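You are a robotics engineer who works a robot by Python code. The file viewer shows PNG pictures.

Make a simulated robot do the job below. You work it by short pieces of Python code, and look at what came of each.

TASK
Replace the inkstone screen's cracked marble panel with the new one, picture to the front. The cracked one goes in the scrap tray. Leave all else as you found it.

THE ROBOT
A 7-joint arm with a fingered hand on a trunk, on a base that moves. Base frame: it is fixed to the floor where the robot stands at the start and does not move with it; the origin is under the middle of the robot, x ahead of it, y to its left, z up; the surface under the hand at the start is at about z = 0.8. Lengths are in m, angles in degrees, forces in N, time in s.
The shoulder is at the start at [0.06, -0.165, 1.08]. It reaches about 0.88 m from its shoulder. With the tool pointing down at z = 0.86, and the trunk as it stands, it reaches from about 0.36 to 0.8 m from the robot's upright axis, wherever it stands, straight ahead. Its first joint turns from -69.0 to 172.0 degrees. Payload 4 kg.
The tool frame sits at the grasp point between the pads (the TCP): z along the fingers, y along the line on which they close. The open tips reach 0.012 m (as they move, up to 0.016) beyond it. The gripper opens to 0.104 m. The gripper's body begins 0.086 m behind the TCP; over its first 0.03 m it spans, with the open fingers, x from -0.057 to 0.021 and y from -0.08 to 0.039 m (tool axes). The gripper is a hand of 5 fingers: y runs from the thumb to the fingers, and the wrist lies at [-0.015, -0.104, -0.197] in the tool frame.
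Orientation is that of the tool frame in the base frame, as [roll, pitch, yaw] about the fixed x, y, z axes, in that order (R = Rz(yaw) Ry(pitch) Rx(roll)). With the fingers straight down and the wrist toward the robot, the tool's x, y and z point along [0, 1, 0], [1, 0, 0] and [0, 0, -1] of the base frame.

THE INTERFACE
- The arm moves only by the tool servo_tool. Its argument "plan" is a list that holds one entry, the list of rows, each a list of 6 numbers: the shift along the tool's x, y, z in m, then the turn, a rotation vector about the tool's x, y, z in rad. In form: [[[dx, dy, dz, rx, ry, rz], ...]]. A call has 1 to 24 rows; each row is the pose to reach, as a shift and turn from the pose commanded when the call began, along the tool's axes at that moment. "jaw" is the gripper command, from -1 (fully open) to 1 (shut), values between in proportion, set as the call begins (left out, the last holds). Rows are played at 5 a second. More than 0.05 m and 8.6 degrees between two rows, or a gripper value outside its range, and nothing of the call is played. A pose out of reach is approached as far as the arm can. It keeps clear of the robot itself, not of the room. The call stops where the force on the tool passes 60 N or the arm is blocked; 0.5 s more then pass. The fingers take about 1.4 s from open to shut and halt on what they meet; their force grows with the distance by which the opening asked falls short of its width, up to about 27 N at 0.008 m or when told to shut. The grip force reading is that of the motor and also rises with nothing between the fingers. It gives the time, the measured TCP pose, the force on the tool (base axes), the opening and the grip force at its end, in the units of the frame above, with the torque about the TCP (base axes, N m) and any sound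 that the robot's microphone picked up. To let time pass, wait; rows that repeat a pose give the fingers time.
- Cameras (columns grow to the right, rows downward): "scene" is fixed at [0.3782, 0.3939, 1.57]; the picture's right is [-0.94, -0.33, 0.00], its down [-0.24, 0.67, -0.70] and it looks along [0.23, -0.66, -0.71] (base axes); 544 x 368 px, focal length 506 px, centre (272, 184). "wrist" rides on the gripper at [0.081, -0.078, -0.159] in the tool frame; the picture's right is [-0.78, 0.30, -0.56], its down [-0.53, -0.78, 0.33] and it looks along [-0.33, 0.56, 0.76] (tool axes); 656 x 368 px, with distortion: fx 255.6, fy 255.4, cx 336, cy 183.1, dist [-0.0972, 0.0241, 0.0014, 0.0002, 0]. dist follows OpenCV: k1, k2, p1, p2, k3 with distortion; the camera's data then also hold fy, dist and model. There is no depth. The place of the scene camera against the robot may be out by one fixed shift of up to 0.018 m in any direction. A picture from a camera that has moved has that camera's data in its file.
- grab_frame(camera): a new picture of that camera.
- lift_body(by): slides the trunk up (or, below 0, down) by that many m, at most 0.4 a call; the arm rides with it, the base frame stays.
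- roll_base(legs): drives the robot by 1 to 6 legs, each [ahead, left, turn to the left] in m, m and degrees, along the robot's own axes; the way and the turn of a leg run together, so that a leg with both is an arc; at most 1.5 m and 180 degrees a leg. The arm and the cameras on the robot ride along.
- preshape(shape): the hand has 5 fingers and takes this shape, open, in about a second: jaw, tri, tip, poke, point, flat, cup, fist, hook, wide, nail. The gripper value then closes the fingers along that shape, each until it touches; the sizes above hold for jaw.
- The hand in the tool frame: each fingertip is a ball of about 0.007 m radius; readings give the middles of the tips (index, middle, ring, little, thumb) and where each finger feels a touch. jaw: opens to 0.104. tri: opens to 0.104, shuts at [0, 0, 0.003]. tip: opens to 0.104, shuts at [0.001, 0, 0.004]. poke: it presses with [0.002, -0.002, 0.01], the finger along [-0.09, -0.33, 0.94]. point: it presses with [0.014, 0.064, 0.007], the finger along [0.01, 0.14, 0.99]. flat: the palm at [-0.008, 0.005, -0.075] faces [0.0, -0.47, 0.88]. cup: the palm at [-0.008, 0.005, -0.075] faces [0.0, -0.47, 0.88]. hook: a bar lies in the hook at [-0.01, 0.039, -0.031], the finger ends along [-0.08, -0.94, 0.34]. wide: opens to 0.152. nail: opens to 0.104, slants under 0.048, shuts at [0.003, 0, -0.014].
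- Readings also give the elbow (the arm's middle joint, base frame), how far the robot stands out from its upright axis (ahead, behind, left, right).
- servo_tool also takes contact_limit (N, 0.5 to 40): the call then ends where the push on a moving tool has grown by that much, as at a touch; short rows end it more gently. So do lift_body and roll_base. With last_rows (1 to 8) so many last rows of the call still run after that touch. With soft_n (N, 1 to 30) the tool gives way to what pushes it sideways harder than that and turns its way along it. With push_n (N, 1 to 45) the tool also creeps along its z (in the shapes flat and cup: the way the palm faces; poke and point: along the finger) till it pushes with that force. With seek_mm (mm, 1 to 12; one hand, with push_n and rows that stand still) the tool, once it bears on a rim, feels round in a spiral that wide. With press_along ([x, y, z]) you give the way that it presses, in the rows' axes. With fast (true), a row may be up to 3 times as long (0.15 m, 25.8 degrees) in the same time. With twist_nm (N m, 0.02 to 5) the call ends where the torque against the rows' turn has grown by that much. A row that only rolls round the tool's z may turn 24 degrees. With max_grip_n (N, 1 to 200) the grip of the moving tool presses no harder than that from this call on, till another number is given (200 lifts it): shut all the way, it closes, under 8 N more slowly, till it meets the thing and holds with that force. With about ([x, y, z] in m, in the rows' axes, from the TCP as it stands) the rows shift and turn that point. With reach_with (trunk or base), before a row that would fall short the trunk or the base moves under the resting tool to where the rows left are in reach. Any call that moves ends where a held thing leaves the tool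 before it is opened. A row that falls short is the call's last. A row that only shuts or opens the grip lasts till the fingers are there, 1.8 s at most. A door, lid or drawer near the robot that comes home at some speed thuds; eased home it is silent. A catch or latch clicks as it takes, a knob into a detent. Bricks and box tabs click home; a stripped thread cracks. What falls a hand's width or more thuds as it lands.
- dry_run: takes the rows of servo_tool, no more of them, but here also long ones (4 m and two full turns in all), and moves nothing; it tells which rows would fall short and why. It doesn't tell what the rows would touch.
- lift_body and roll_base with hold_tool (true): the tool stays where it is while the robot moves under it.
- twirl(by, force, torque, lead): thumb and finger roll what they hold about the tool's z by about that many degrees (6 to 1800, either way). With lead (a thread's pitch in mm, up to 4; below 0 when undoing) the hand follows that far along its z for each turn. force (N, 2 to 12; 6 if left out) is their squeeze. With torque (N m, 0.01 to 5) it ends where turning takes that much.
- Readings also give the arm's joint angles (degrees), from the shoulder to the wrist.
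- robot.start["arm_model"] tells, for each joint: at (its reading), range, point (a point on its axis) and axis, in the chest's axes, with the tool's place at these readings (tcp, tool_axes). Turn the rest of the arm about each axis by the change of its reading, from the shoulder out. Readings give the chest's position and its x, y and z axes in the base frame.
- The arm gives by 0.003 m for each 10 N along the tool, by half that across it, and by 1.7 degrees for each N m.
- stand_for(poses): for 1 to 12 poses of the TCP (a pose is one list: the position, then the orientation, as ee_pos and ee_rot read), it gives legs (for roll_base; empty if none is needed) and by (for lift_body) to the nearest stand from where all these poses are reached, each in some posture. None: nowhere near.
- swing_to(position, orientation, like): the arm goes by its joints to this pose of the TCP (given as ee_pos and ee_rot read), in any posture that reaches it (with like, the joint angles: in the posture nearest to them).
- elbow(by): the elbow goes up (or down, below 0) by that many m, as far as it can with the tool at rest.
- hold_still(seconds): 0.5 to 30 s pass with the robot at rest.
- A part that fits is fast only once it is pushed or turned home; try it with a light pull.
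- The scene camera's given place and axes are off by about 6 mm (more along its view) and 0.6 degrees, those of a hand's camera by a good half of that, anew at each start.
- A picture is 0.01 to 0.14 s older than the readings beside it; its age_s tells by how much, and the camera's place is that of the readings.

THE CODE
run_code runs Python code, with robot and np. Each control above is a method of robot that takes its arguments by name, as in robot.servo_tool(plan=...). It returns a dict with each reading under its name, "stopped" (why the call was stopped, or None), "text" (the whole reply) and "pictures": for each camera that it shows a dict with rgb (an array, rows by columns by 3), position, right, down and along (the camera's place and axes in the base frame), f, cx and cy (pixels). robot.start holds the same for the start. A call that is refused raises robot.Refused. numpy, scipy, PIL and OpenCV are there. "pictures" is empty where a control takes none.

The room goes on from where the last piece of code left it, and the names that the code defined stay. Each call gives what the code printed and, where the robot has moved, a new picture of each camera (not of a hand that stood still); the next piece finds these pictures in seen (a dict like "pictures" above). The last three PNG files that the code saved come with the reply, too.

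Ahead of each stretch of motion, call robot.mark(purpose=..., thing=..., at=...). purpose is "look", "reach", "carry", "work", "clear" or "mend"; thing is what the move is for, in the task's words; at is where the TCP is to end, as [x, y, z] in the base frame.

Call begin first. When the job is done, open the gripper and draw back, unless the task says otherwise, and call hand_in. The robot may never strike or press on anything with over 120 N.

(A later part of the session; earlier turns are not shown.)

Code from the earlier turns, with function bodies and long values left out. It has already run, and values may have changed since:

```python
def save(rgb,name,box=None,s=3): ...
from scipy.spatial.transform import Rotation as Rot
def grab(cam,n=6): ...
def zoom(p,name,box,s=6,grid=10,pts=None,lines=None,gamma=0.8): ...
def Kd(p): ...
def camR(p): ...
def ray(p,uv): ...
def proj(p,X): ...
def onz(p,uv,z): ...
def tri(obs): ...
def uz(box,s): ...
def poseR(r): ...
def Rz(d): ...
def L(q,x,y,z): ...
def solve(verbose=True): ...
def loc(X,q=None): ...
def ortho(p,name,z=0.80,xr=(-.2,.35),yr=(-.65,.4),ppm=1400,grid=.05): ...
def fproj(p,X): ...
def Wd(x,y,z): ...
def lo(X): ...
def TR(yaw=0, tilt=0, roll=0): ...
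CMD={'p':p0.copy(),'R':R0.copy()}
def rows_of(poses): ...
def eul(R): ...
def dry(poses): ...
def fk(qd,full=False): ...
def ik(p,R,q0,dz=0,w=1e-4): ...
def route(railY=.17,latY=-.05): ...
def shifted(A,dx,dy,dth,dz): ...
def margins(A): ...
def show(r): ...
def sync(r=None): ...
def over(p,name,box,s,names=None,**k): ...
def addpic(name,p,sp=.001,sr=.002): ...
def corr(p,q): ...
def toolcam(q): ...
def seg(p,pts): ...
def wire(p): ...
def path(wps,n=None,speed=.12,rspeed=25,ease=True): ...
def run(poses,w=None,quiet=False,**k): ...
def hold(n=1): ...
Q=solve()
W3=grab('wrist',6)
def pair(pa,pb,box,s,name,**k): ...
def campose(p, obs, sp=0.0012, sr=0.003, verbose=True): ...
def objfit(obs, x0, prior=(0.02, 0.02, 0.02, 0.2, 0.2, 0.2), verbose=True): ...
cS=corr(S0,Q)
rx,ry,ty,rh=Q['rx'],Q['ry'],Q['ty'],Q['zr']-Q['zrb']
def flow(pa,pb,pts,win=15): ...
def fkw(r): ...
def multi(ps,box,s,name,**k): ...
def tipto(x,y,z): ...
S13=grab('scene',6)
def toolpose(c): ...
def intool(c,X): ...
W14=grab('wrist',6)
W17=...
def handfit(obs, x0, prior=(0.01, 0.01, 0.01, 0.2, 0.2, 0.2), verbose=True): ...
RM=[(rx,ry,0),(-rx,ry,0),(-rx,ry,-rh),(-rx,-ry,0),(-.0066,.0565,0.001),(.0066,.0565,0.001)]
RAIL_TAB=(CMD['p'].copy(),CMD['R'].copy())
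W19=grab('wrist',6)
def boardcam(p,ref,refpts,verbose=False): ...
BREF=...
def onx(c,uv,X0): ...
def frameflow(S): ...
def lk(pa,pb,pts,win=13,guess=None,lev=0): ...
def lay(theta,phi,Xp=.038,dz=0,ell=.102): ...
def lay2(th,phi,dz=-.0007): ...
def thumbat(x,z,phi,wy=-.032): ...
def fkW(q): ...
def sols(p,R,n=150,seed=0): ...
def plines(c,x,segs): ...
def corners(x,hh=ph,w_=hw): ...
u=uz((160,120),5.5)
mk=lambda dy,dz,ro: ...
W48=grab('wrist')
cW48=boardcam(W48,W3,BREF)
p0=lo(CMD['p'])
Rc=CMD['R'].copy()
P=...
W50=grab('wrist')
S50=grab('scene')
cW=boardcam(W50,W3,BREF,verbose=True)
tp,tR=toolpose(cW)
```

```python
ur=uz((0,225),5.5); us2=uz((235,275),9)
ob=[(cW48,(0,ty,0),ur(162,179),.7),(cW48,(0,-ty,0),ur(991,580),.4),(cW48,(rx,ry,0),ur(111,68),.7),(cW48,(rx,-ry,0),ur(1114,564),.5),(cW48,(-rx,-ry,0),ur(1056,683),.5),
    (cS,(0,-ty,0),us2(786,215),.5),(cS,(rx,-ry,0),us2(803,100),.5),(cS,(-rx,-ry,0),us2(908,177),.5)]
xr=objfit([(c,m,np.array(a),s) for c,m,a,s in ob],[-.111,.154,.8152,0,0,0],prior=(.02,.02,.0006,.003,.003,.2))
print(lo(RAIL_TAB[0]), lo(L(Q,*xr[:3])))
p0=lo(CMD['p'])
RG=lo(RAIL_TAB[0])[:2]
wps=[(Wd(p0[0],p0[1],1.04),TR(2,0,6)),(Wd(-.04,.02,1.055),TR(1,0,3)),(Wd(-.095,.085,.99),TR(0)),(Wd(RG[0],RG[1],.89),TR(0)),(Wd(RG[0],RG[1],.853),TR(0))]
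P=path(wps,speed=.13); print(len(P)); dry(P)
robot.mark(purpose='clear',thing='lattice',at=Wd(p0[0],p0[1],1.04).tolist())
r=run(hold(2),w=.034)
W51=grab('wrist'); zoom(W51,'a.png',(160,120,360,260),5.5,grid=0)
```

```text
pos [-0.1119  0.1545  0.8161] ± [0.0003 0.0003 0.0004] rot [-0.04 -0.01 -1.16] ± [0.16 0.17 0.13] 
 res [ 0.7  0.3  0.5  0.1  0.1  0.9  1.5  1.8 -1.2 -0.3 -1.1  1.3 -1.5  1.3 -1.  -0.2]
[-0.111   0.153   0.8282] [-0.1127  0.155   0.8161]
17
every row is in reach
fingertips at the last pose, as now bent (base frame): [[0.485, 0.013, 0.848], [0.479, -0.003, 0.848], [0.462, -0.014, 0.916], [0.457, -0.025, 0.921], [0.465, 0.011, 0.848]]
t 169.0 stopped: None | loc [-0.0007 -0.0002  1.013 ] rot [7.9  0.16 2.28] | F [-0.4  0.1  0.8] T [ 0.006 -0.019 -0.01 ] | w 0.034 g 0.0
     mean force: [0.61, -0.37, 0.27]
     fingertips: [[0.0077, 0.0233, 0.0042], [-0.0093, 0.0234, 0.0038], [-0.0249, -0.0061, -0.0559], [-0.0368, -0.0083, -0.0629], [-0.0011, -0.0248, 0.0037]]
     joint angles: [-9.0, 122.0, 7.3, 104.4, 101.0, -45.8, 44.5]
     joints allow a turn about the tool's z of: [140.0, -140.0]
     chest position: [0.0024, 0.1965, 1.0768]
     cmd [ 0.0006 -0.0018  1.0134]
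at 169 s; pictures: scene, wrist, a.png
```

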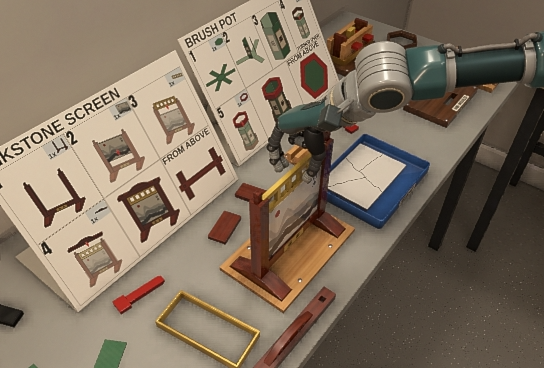

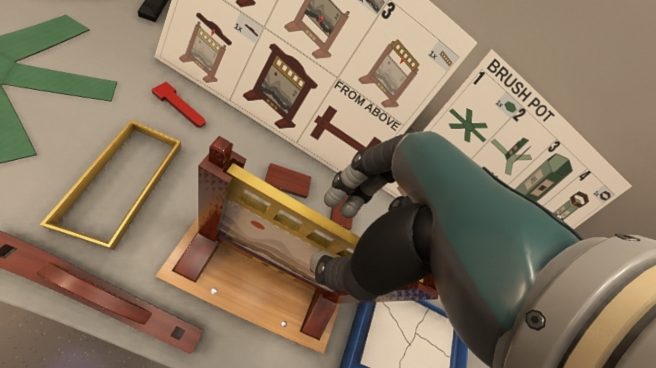

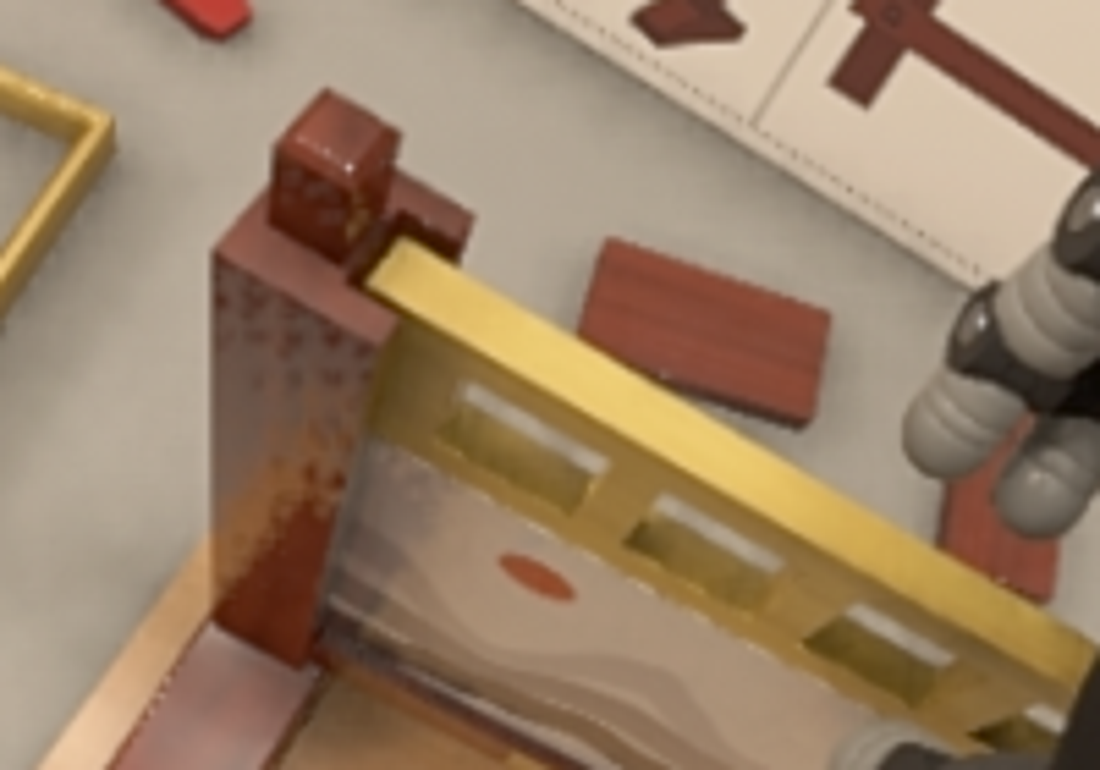

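```python
RRT=TR(-0.3)
wps=[(Wd(p0[0],p0[1],1.04),TR(2,0,6)),(Wd(-.05,.02,1.052),TR(1,0,3)),(Wd(-.10,.085,.985),TR(0)),(Wd(-.111,.153,.89),RRT),(Wd(-.111,.153,.85),RRT)]
P=path(wps,speed=.13); print(len(P)); dry(P)
robot.mark(purpose='reach',thing='top rail',at=Wd(-.111,.153,.828).tolist())
r=run(P)
W52=grab('wrist'); S52=grab('scene')
zoom(W52,'a.png',(140,110,360,270),5,grid=0)
zoom(S52,'b.png',(235,115,345,230),9,grid=0)
```

```text
17
every row is in reach
fingertips at the last pose, as now bent (base frame): [[0.499, 0.008, 0.844], [0.494, -0.009, 0.844], [0.46, -0.014, 0.904], [0.455, -0.025, 0.911], [0.45, 0.015, 0.845]]
t 173.4 stopped: None | loc [-0.1115  0.1532  0.8483] rot [-0.3   0.2  -0.32] | F [-0.7  0.4  0.3] T [0.016 0.016 0.03 ] | w 0.034 g 0.0
     fingertips: [[0.0077, 0.0233, 0.0042], [-0.0093, 0.0234, 0.0038], [-0.0245, -0.0063, -0.055], [-0.0364, -0.0081, -0.0617], [-0.0011, -0.0248, 0.0037]]
     joint angles: [-45.4, 135.5, 29.8, 131.1, 54.7, -58.7, 111.9]
     joints allow a turn about the tool's z of: [80.0, -60.0]
     chest position: [0.0024, 0.1985, 1.0772]
     cmd [-0.111  0.153  0.85 ]
at 173 s; pictures: scene, wrist, a.png, b.png
```

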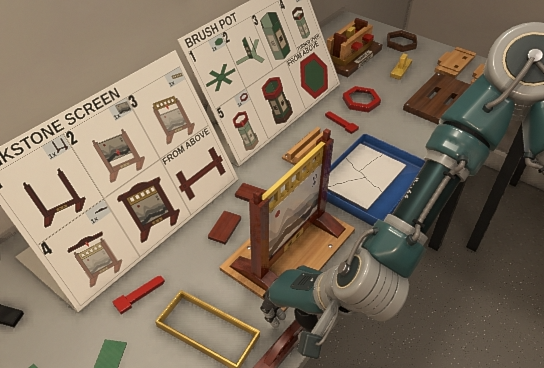

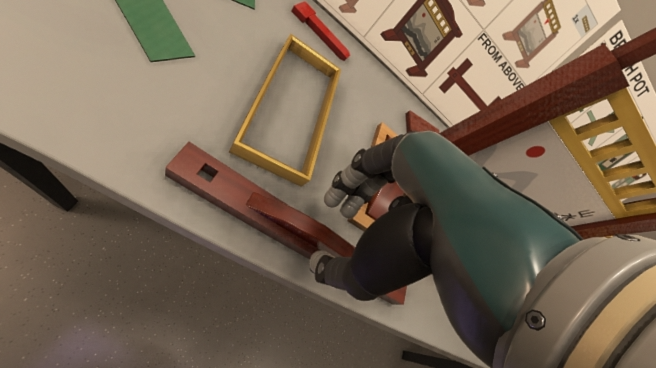

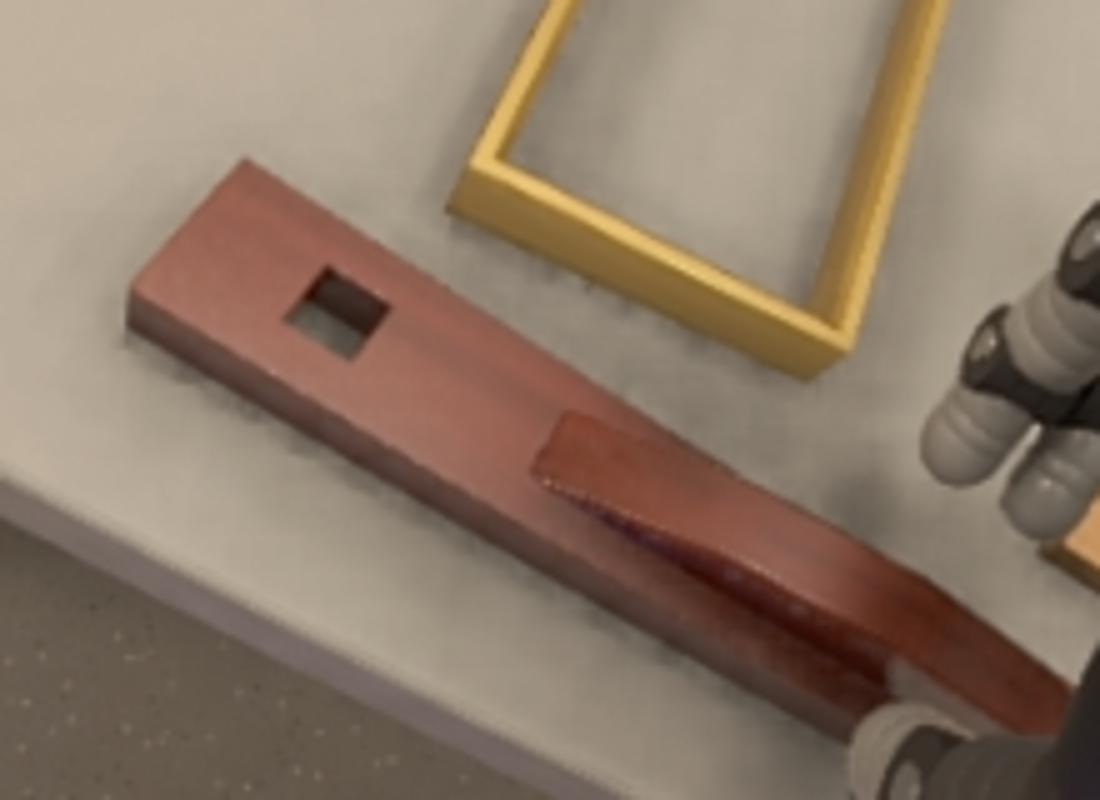

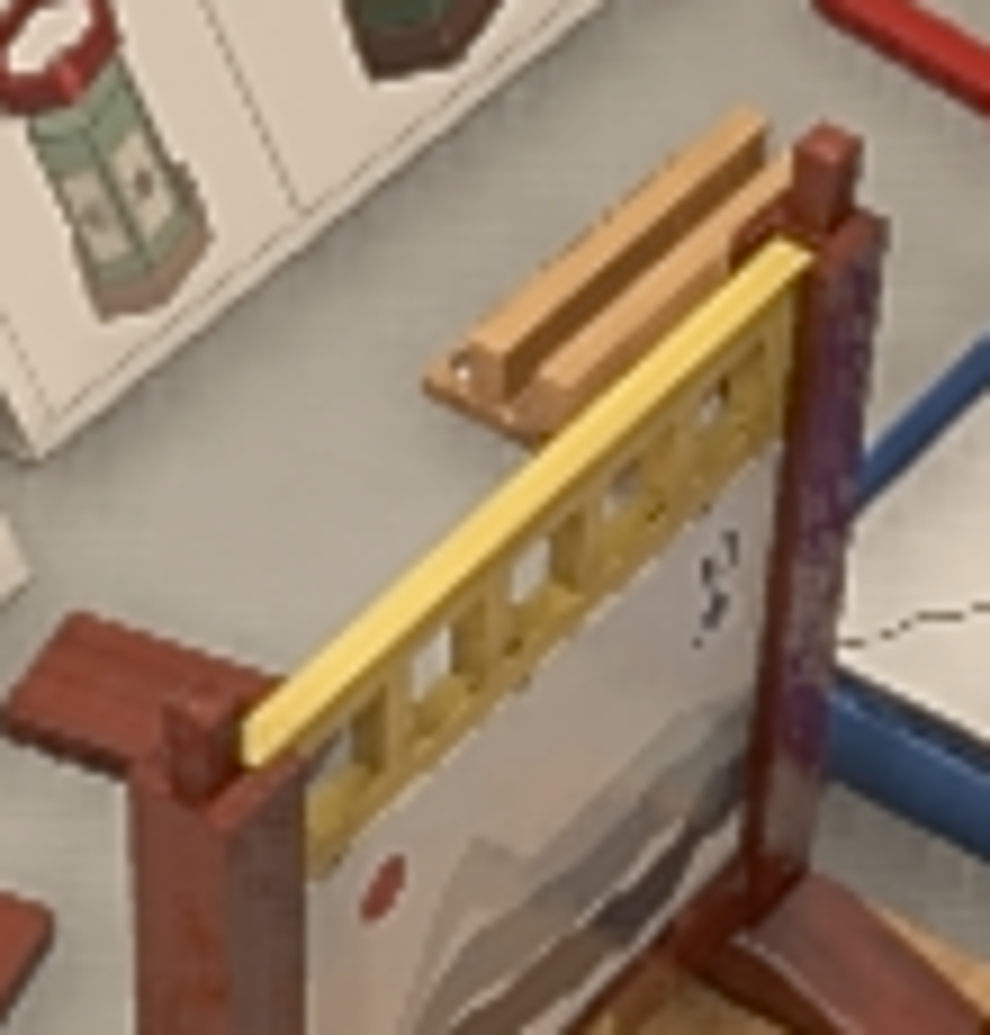

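```python
zoom(W52,'a.png',(365,270,425,320),16,grid=5)
u5=uz((140,110),5)
print([ (np.round(onz(corr(W52,Q),u5(*p),.8155),4)) for p in [(329,265),(392,308),(352,360),(284,318)]])
hc=np.array([loc(onz(corr(W52,Q),u5(*p),.8155)) for p in [(329,265),(392,308),(352,360),(284,318)]]); print(hc.round(4), hc.mean(0), np.linalg.norm(hc-np.roll(hc,1,0),axis=1))
o=[(RM[0],u5(246,156),.4),(RM[1],u5(130,287),.4),(RM[2],u5(126,328),.6),((0,ty,0),u5(339,312.5),.4),(RM[3],(404.5,304),.7)]
x=handfit([(m,np.array(a),s) for m,a,s in o],[0,0,-.034,0,0,0],prior=(.02,.02,.003,.006,.006,.2))
```

```text
[array([0.5115, 0.1013, 0.8155]), array([0.5075, 0.0913, 0.8155]), array([0.498 , 0.095 , 0.8155]), array([0.5017, 0.1052, 0.8155])]
[[-0.1051  0.2539  0.8155]
 [-0.1057  0.2432  0.8155]
 [-0.1159  0.2436  0.8155]
 [-0.1156  0.2544  0.8155]] [-0.1106  0.2488  0.8155] [0.0106 0.0107 0.0102 0.0109]
pos [-0.0017  0.0019 -0.0296] ± [0.0004 0.0002 0.0007] rot [ 0.06  0.02 -0.75] ± [0.29 0.34 0.2 ]  res [-0.2  0.7 -0.  -0.   0.3 -1.1 -0.   0.2 -0.  -0.1]
at 173 s; pictures: a.png
```

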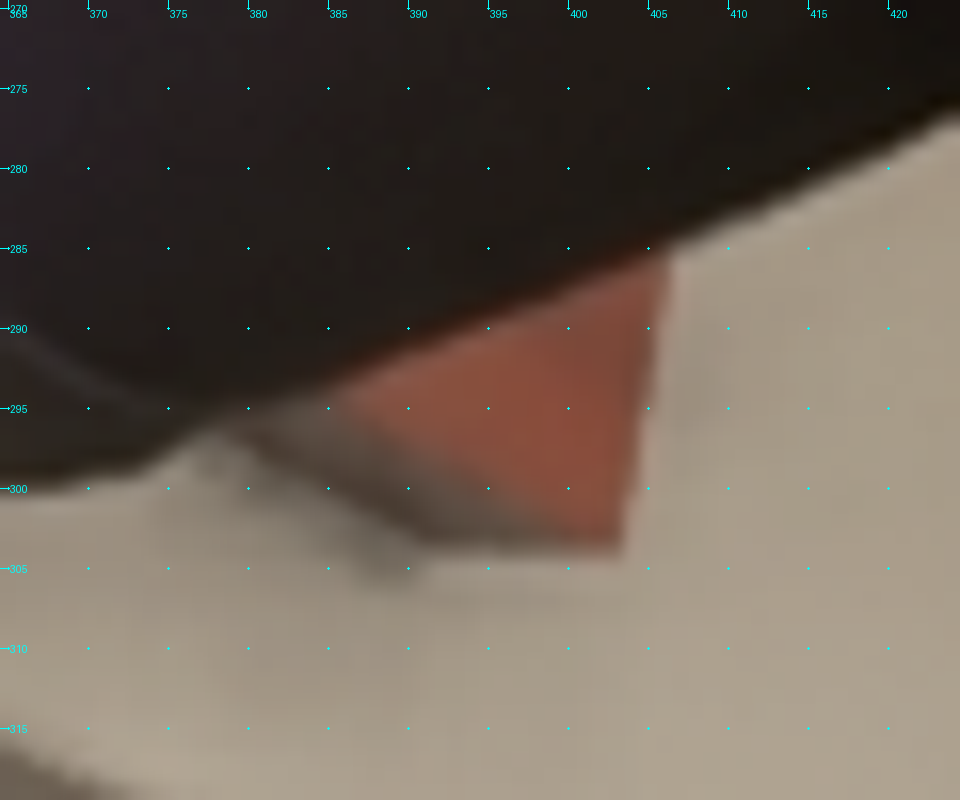

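```python
o=[(RM[0],u5(246,156),.4),(RM[1],u5(130,287),.4),(RM[2],u5(126,328),.6),((0,ty,0),u5(339,312.5),.4),(RM[3],(403.3,304.3),.4)]
x52=handfit([(m,np.array(a),s) for m,a,s in o],[0,0,-.032,0,0,0],prior=(.02,.02,.003,.006,.006,.2))
zoom(W14,'a.png',(140,110,360,270),5,grid=0)
multi([W14,W17,W19],(385,270,440,320),9,'b.png')
zoom(W19,'c.png',(140,110,360,270),5,grid=0)
```

```text
pos [-0.0017  0.002  -0.0305] ± [0.0003 0.0002 0.0005] rot [ 0.19 -0.   -0.92] ± [0.28 0.34 0.15]  res [-0.1  0.9  0.  -0.2  0.3 -1.3 -0.3  0.3  0.2 -0.1]
at 173 s; pictures: a.png, b.png, c.png
```

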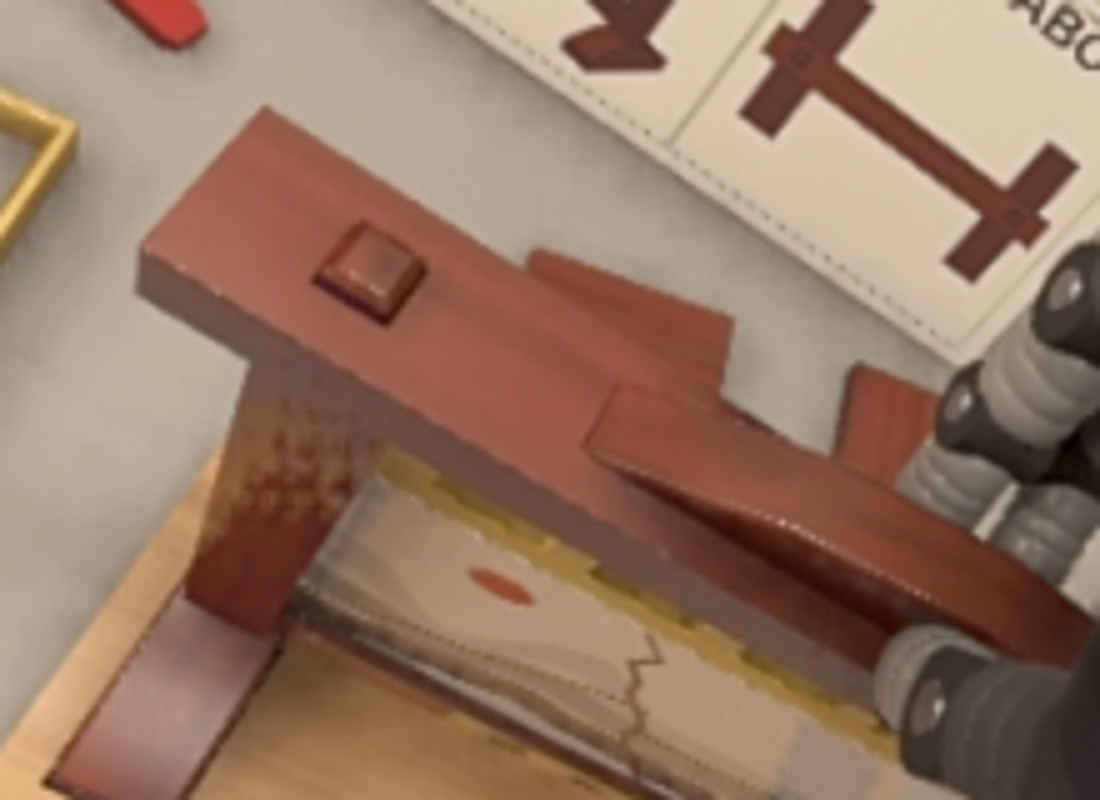

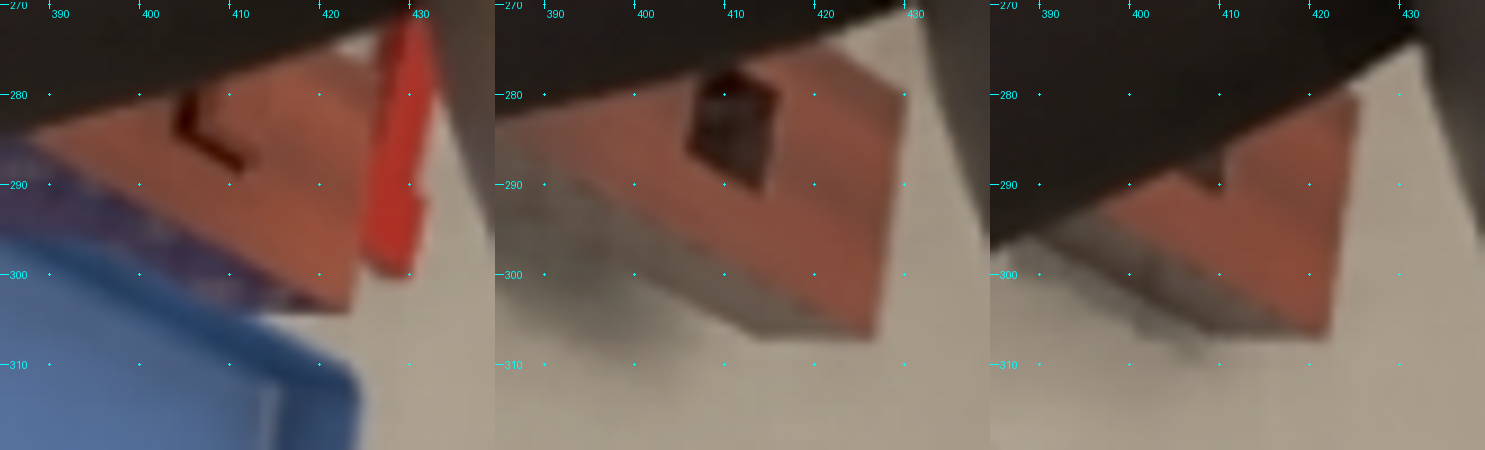

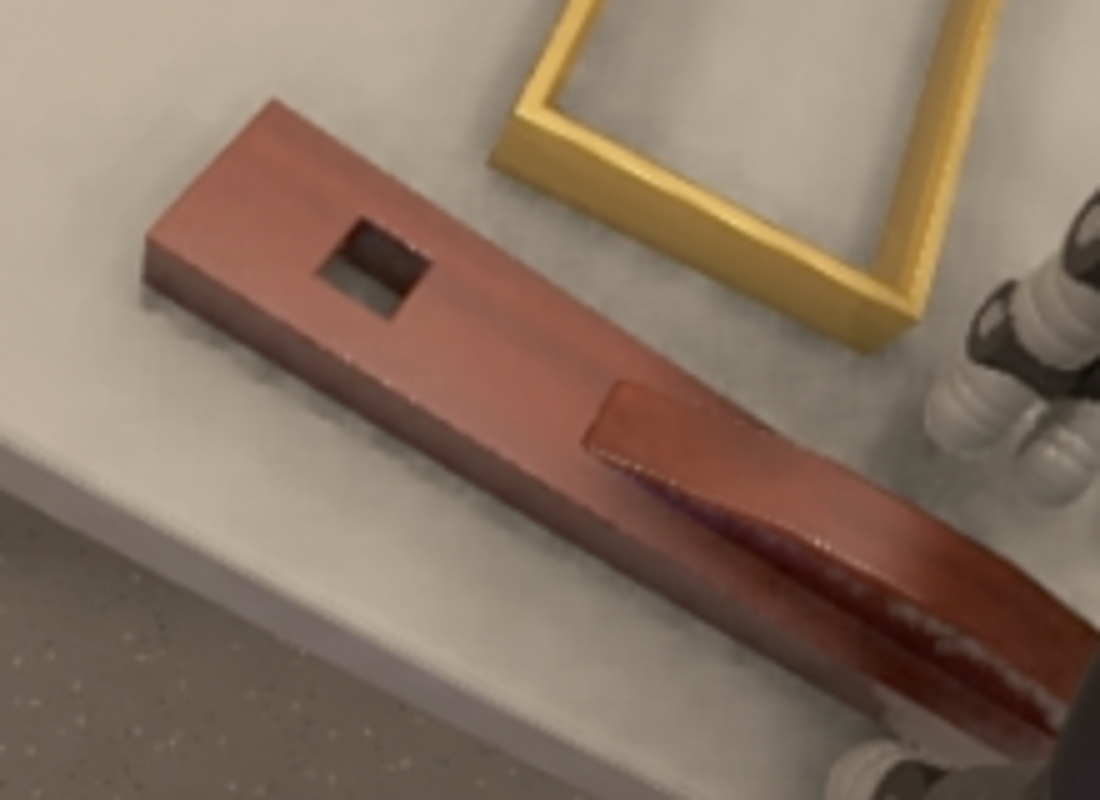

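```python
o=[(RM[0],u5(266,104),.4),(RM[1],u5(140,248),.4),(RM[2],u5(138,293),.6),(RM[3],(423.1,304.2),.4)]
x14=handfit([(m,np.array(a),s) for m,a,s in o],[0,0,-.012,0,0,0],prior=(.02,.02,.003,.05,.05,.2))
p0=lo(CMD['p'])
tgt=p0+np.array([x52[0]+.0008,x52[1]+.0002,x52[2]+.012]); print(tgt)
RRT=TR(0.2)
r=run(path([(Wd(tgt[0],tgt[1],tgt[2]+.008),RRT),(Wd(*tgt),RRT)],speed=.035),w=.026)
r=run(hold(3),w=0,max_grip_n=10)
W53=grab('wrist')
zoom(W53,'a.png',(140,110,360,270),5,grid=0)
zoom(W53,'b.png',(385,270,440,320),16,grid=5)
```

```text
pos [-0.0025 -0.0005 -0.0087] ± [0.0004 0.0005 0.0008] rot [ 0.37 -0.86  0.17] ± [0.64 1.33 0.27]  res [-0.1  0.4  0.3  0.1 -0.3 -0.7 -0.  -0. ]
[-0.1119  0.1552  0.8315]
t 174.6 stopped: None | loc [-0.1106  0.1555  0.8304] rot [-0.2   0.1   0.08] | F [0.8 0.4 0.2] T [-0.035 -0.022  0.02 ] | w 0.0268 g 0.0
     fingertips: [[0.0095, 0.0197, 0.0036], [-0.0091, 0.0206, 0.0046], [-0.0245, -0.0063, -0.055], [-0.0364, -0.0081, -0.0617], [-0.0004, -0.0194, 0.0018]]
     joint angles: [-48.9, 136.0, 29.8, 130.6, 51.2, -58.5, 114.2]
     joints allow a turn about the tool's z of: [70.0, -60.0]
     chest position: [0.0025, 0.1985, 1.0772]
     cmd [-0.1119  0.1552  0.8315]
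t 176.5 stopped: None | loc [-0.1106  0.1554  0.8306] rot [-0.2  -0.    0.08] | F [-0.2 -0.1  0.1] T [-0.019 -0.006 -0.02 ] | w 0.0084 g 10.1
     mean force: [0.37, 0.07, 0.25]
     fingertips: [[0.0094, 0.0112, 0.0037], [-0.0089, 0.0098, 0.0044], [-0.0253, -0.0073, -0.062], [-0.0355, -0.0079, -0.0677], [0.0001, -0.0128, 0.0029]]
     touch: [[0.0082, 0.0057, 0.0035], [-0.0073, 0.006, 0.0042], -, -, [-0.0001, -0.0074, 0.0031]]
     joint angles: [-48.9, 136.0, 29.8, 130.6, 51.2, -58.5, 114.3]
     joints allow a turn about the tool's z of: [70.0, -60.0]
     chest position: [0.0025, 0.1985, 1.0772]
     cmd [-0.1119  0.1552  0.8315]
at 176 s; pictures: scene, wrist, a.png, b.png
```

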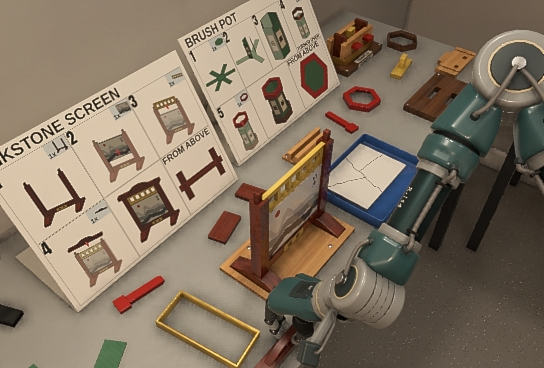

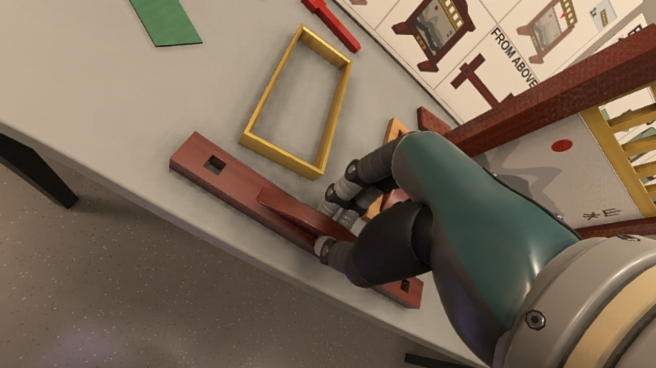

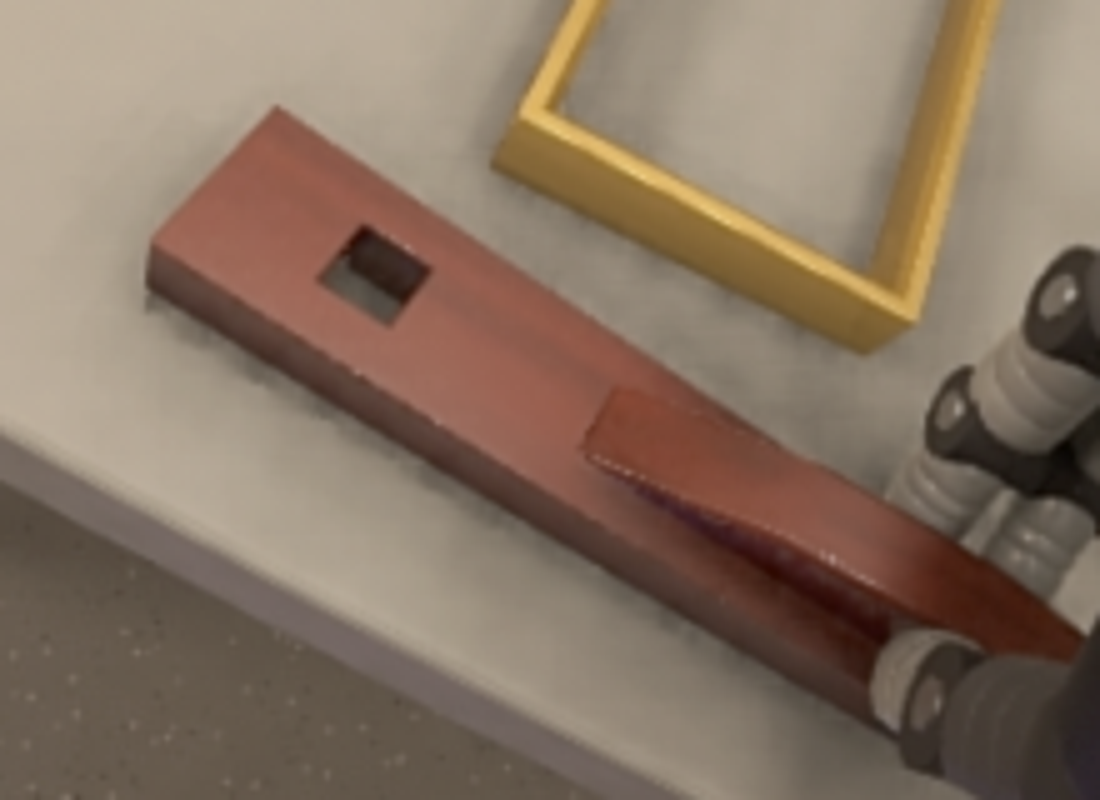

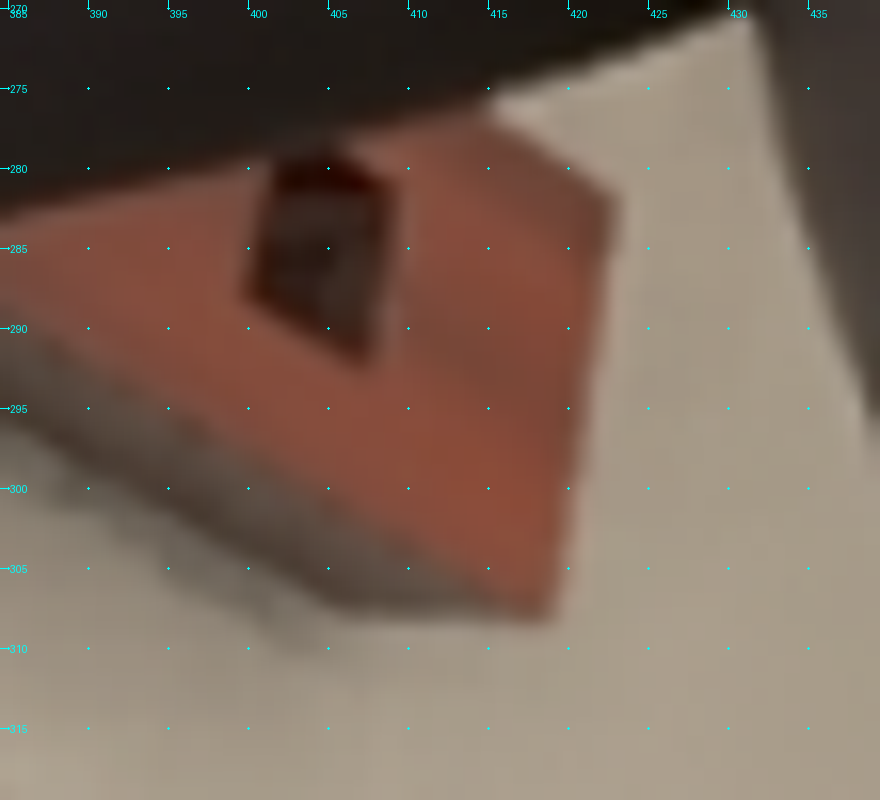

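```python
RMX=list(RM[:4])+[(rx,-ry,0),(0,ty,0)]
P53=[u5(276,104),u5(151,243),u5(147,287),(419.2,308.5),(423.4,281.6),u5(375,274.5)]
x53=handfit([(m,np.array(a),.4) for m,a in zip(RMX,P53)],[0,0,-.012,0,0,0],prior=(.02,.02,.003,.05,.05,.2))
yw=-np.degrees(x53[5])
RR=TR(yw)
p0=lo(CMD['p'])
wps=[(Wd(p0[0],p0[1],.865),RRT),(Wd(-.10,.095,.975),TR(.6)),(Wd(-.065,.03,1.066),RR),(Wd(-.025,.005,1.08),RR),(Wd(.002,0.0005,1.07),RR)]
P=path(wps,speed=.095); print(len(P)); dry(P)
robot.mark(purpose='carry',thing='top rail',at=Wd(.002,0,1.044).tolist())
r=run(P)
W54=grab('wrist'); S54=grab('scene')
zoom(W54,'a.png',(140,110,360,270),5,grid=0)
zoom(W54,'c.png',(365,265,440,320),14,grid=5)
zoom(S54,'b.png',(225,95,355,215),8,grid=0)
```

```text
pos [-0.0033 -0.0005 -0.012 ] ± [0.0003 0.0003 0.0006] rot [ 0.46 -0.93 -1.38] ± [0.37 0.91 0.17]  res [ 0.5  0.9 -0.3 -0.2 -0.5 -1.2  0.  -0.5  0.2  0.3  0.2  0.7]
24
every row is in reach
fingertips at the last pose, as now bent (base frame): [[0.546, -0.167, 1.065], [0.54, -0.184, 1.065], [0.518, -0.194, 1.131], [0.515, -0.204, 1.137], [0.521, -0.168, 1.066]]
t 181.9 stopped: None | loc [0.0034 0.0028 1.0685] rot [-0.4  -0.1   1.18] | F [ 1.2 -0.7 -1.2] T [-0.025  0.013 -0.02 ] | w 0.0081 g 9.8
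     fingertips: [[0.0094, 0.0112, 0.0037], [-0.0096, 0.0096, 0.0047], [-0.0253, -0.0047, -0.0653], [-0.0367, -0.0063, -0.0716], [0.0001, -0.0128, 0.0029]]
     touch: [[0.0087, 0.0057, 0.0041], [-0.008, 0.0065, 0.0037], -, -, [-0.0001, -0.0084, 0.003]]
     joint angles: [-15.3, 120.8, 25.8, 100.2, 95.1, -64.0, 44.6]
     joints allow a turn about the tool's z of: [110.0, -130.0]
     chest position: [0.0028, 0.196, 1.0777]
     cmd [0.002  0.0005 1.07  ]
at 182 s; pictures: scene, wrist, a.png, c.png, b.png
```

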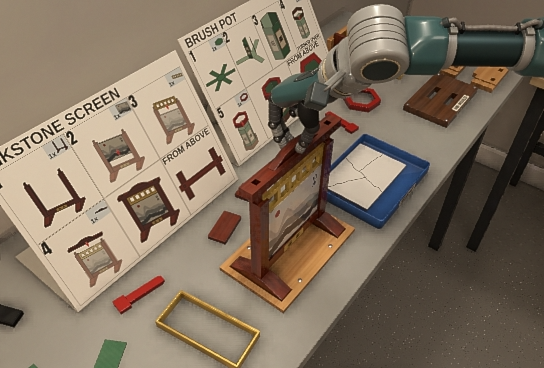

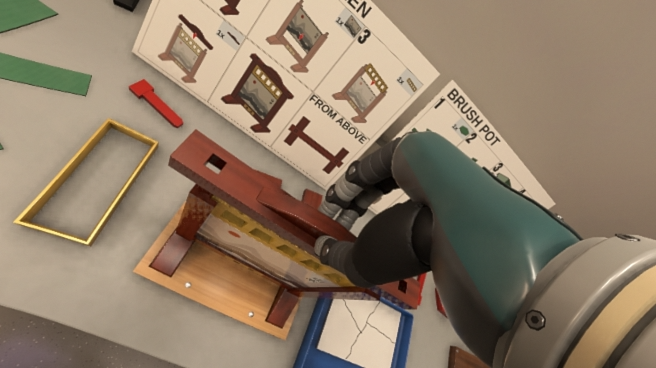

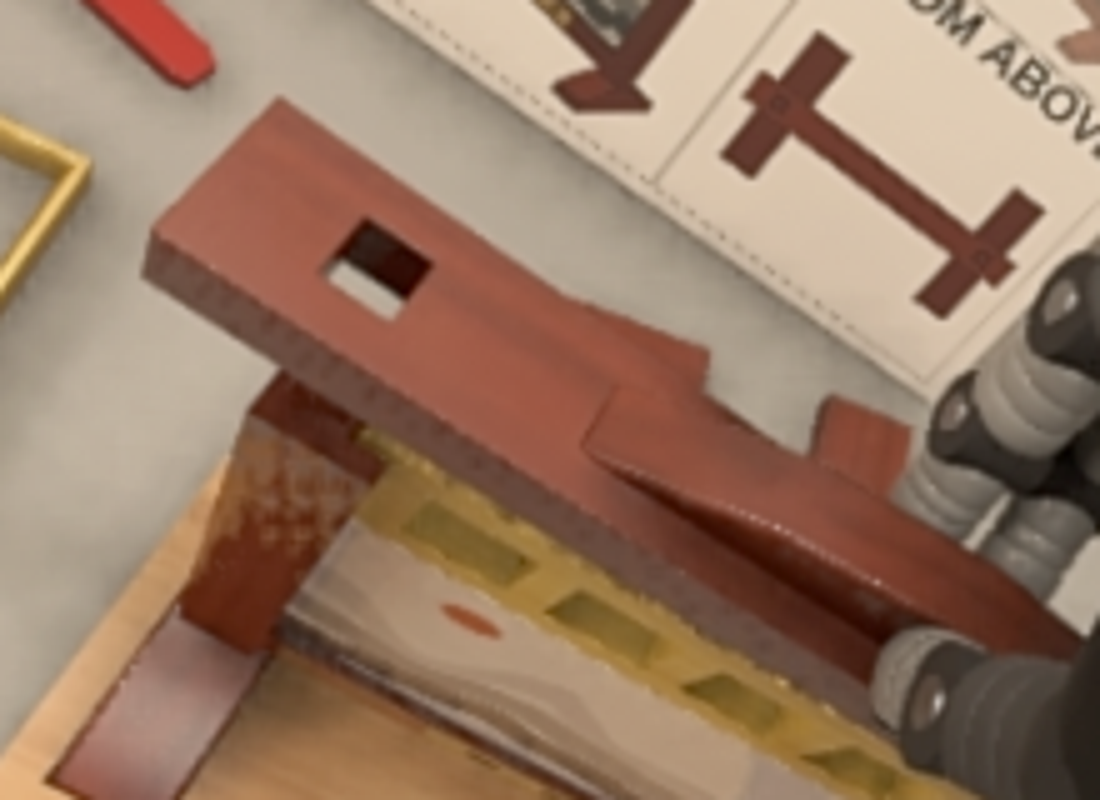

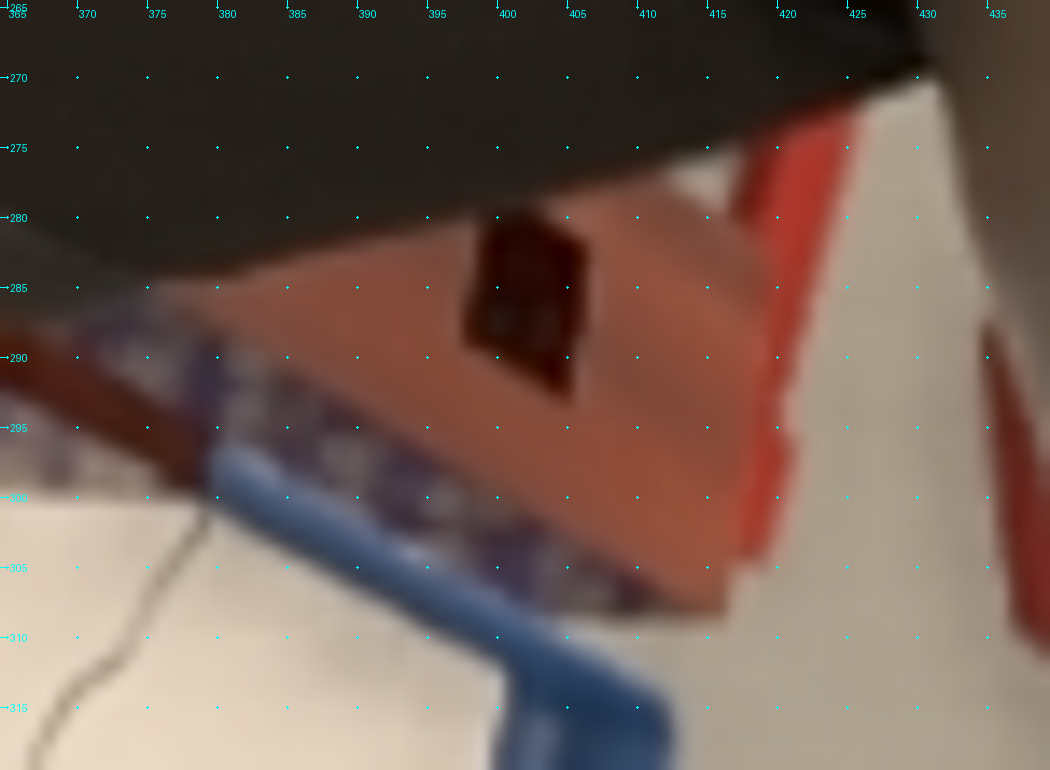

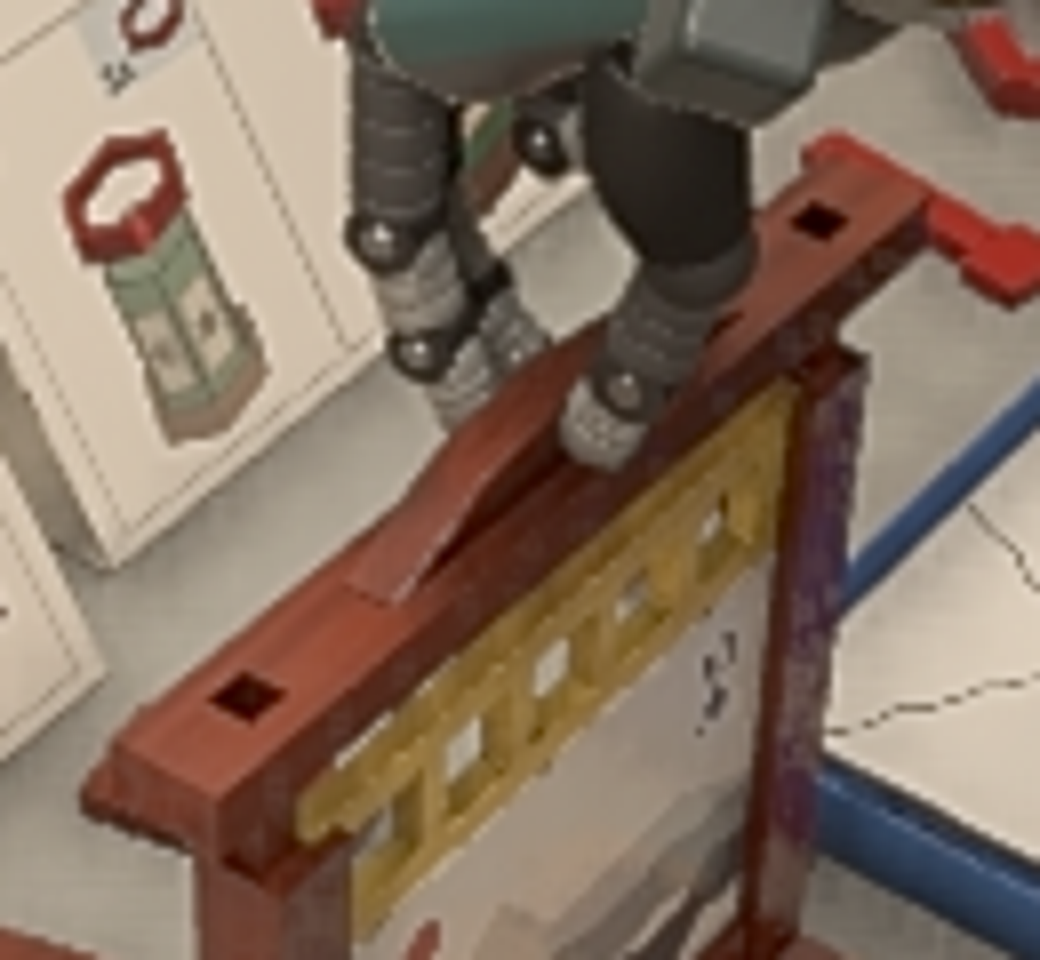

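```python
cW=boardcam(W54,W3,BREF,verbose=True); tp,tR=toolpose(cW); print(loc(tp))
s8=uz((225,95),8)
hm=.0054
OW=[((rx,ry,0),u5(279,96)),((-rx,ry,0),u5(153,232)),((-rx,ry,-rh),u5(143,273)),((hm,ty+hm,0),u5(369,215)),((hm,ty-hm,0),u5(435,263)),((-hm,ty-hm,0),u5(393,321)),((-hm,ty+hm,0),u5(322,268)),
    ((-rx,-ry,0),(416.2,309)),((-hm,-ty+hm,0),(397.3,289.3)),((-hm,-ty-hm,0),(405.2,293.6)),((hm,-ty-hm,0),(406.6,281.8))]
OS=[((0,ty,0),s8(248,697)),((0,-ty,0),s8(819,221)),((-rx,ry,0),s8(218,796)),((rx,ry,0),s8(113,742)),((-rx,-ry,0),s8(931,190))]
def railfit(cW,OW,OS,z=1.056):
    x=objfit([(cW,m,np.array(a),.4) for m,a in OW]+[(cS,m,np.array(a),.35) for m,a in OS],[0,0,z,0,0,0])
    R=Rot.from_rotvec(x[3:]).as_matrix()
    print('mortise L',(x[:3]+R@[0,ty,-rh]).round(4),'mortise R',(x[:3]+R@[0,-ty,-rh]).round(4)); return x
x54=railfit(cW,OW,OS)
_=railfit(cW,OW,[])
print('post L',loc(onz(cW,u5(250,411),1.0165)).round(4),'post R',loc(onz(cW,(379.3,300.3),1.0165)).round(4))
c51=boardcam(W51,W3,BREF); c50=boardcam(W50,W3,BREF)
print('W51 post L',loc(onz(c51,u(213,251),1.0165)).round(4),'tenon foot',loc(onz(c51,u(268,222),1.0165)).round(4),loc(onz(c51,u(343,263),1.0165)).round(4),'top',loc(onz(c51,u(338,130),1.034)).round(4))
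zoom(W51,'a.png',(190,130,255,190),16,grid=5,gamma=.6)
zoom(W51,'b.png',(400,265,450,310),20,grid=5,gamma=.6)
multi([S13,S52,S54],(315,118,342,150),16,'c.png')
```

```text
cam shift [-0.0002 -0.0005 -0.0009 -0.0001 -0.0001  0.0018] res [ 0.   0.5  0.4  0.6  0.3  0.1 -0.4 -0.9  0.1 -0.3 -0.5 -0.1  0.2  0.1 -0.1  0. ]
[0.0035 0.0019 1.0672]
pos [0.0003 0.0014 1.0545] ± [0.0001 0.0001 0.0002] rot [ 1.57  2.86 -0.4 ] ± [0.13 0.87 0.08] 
 res [ 1.1  0.2  0.6 -2.5 -0.2  0.5 -0.9 -0.3  1.1 -0.3 -0.3 -0.3 -1.4  1.8  0.8 -0.7  0.9 -1.5  0.4 -0.4  1.   0.7  0.7  1.1  0.8  2.1  1.1  0.9  0.1
 -0.7  0.7  2.4]
mortise L [0.0003 0.0954 1.043 ] mortise R [-0.0012 -0.0918  1.0379]
pos [0.0001 0.0014 1.0545] ± [0.0002 0.0002 0.0004] rot [ 1.71  2.08 -0.39] ± [0.27 0.98 0.13] 
 res [ 1.2 -0.   0.4 -2.  -0.1  0.4 -0.9 -0.2  1.1 -0.1 -0.3  0.2 -1.5  2.2 -0.3 -0.4  0.3 -1.1 -0.4 -0.   0.6  1.1]
mortise L [0.0003 0.0954 1.0432] mortise R [-0.0011 -0.0918  1.0376]
post L [-0.0115  0.1005  1.0165] post R [-0.0116 -0.1006  1.0165]
W51 post L [-0.0118  0.1003  1.0165] tenon foot [-0.0051  0.0977  1.0165] [-0.0048  0.088   1.0165] top [0.0005 0.0936 1.034 ]
at 182 s; pictures: a.png, b.png, c.png
```

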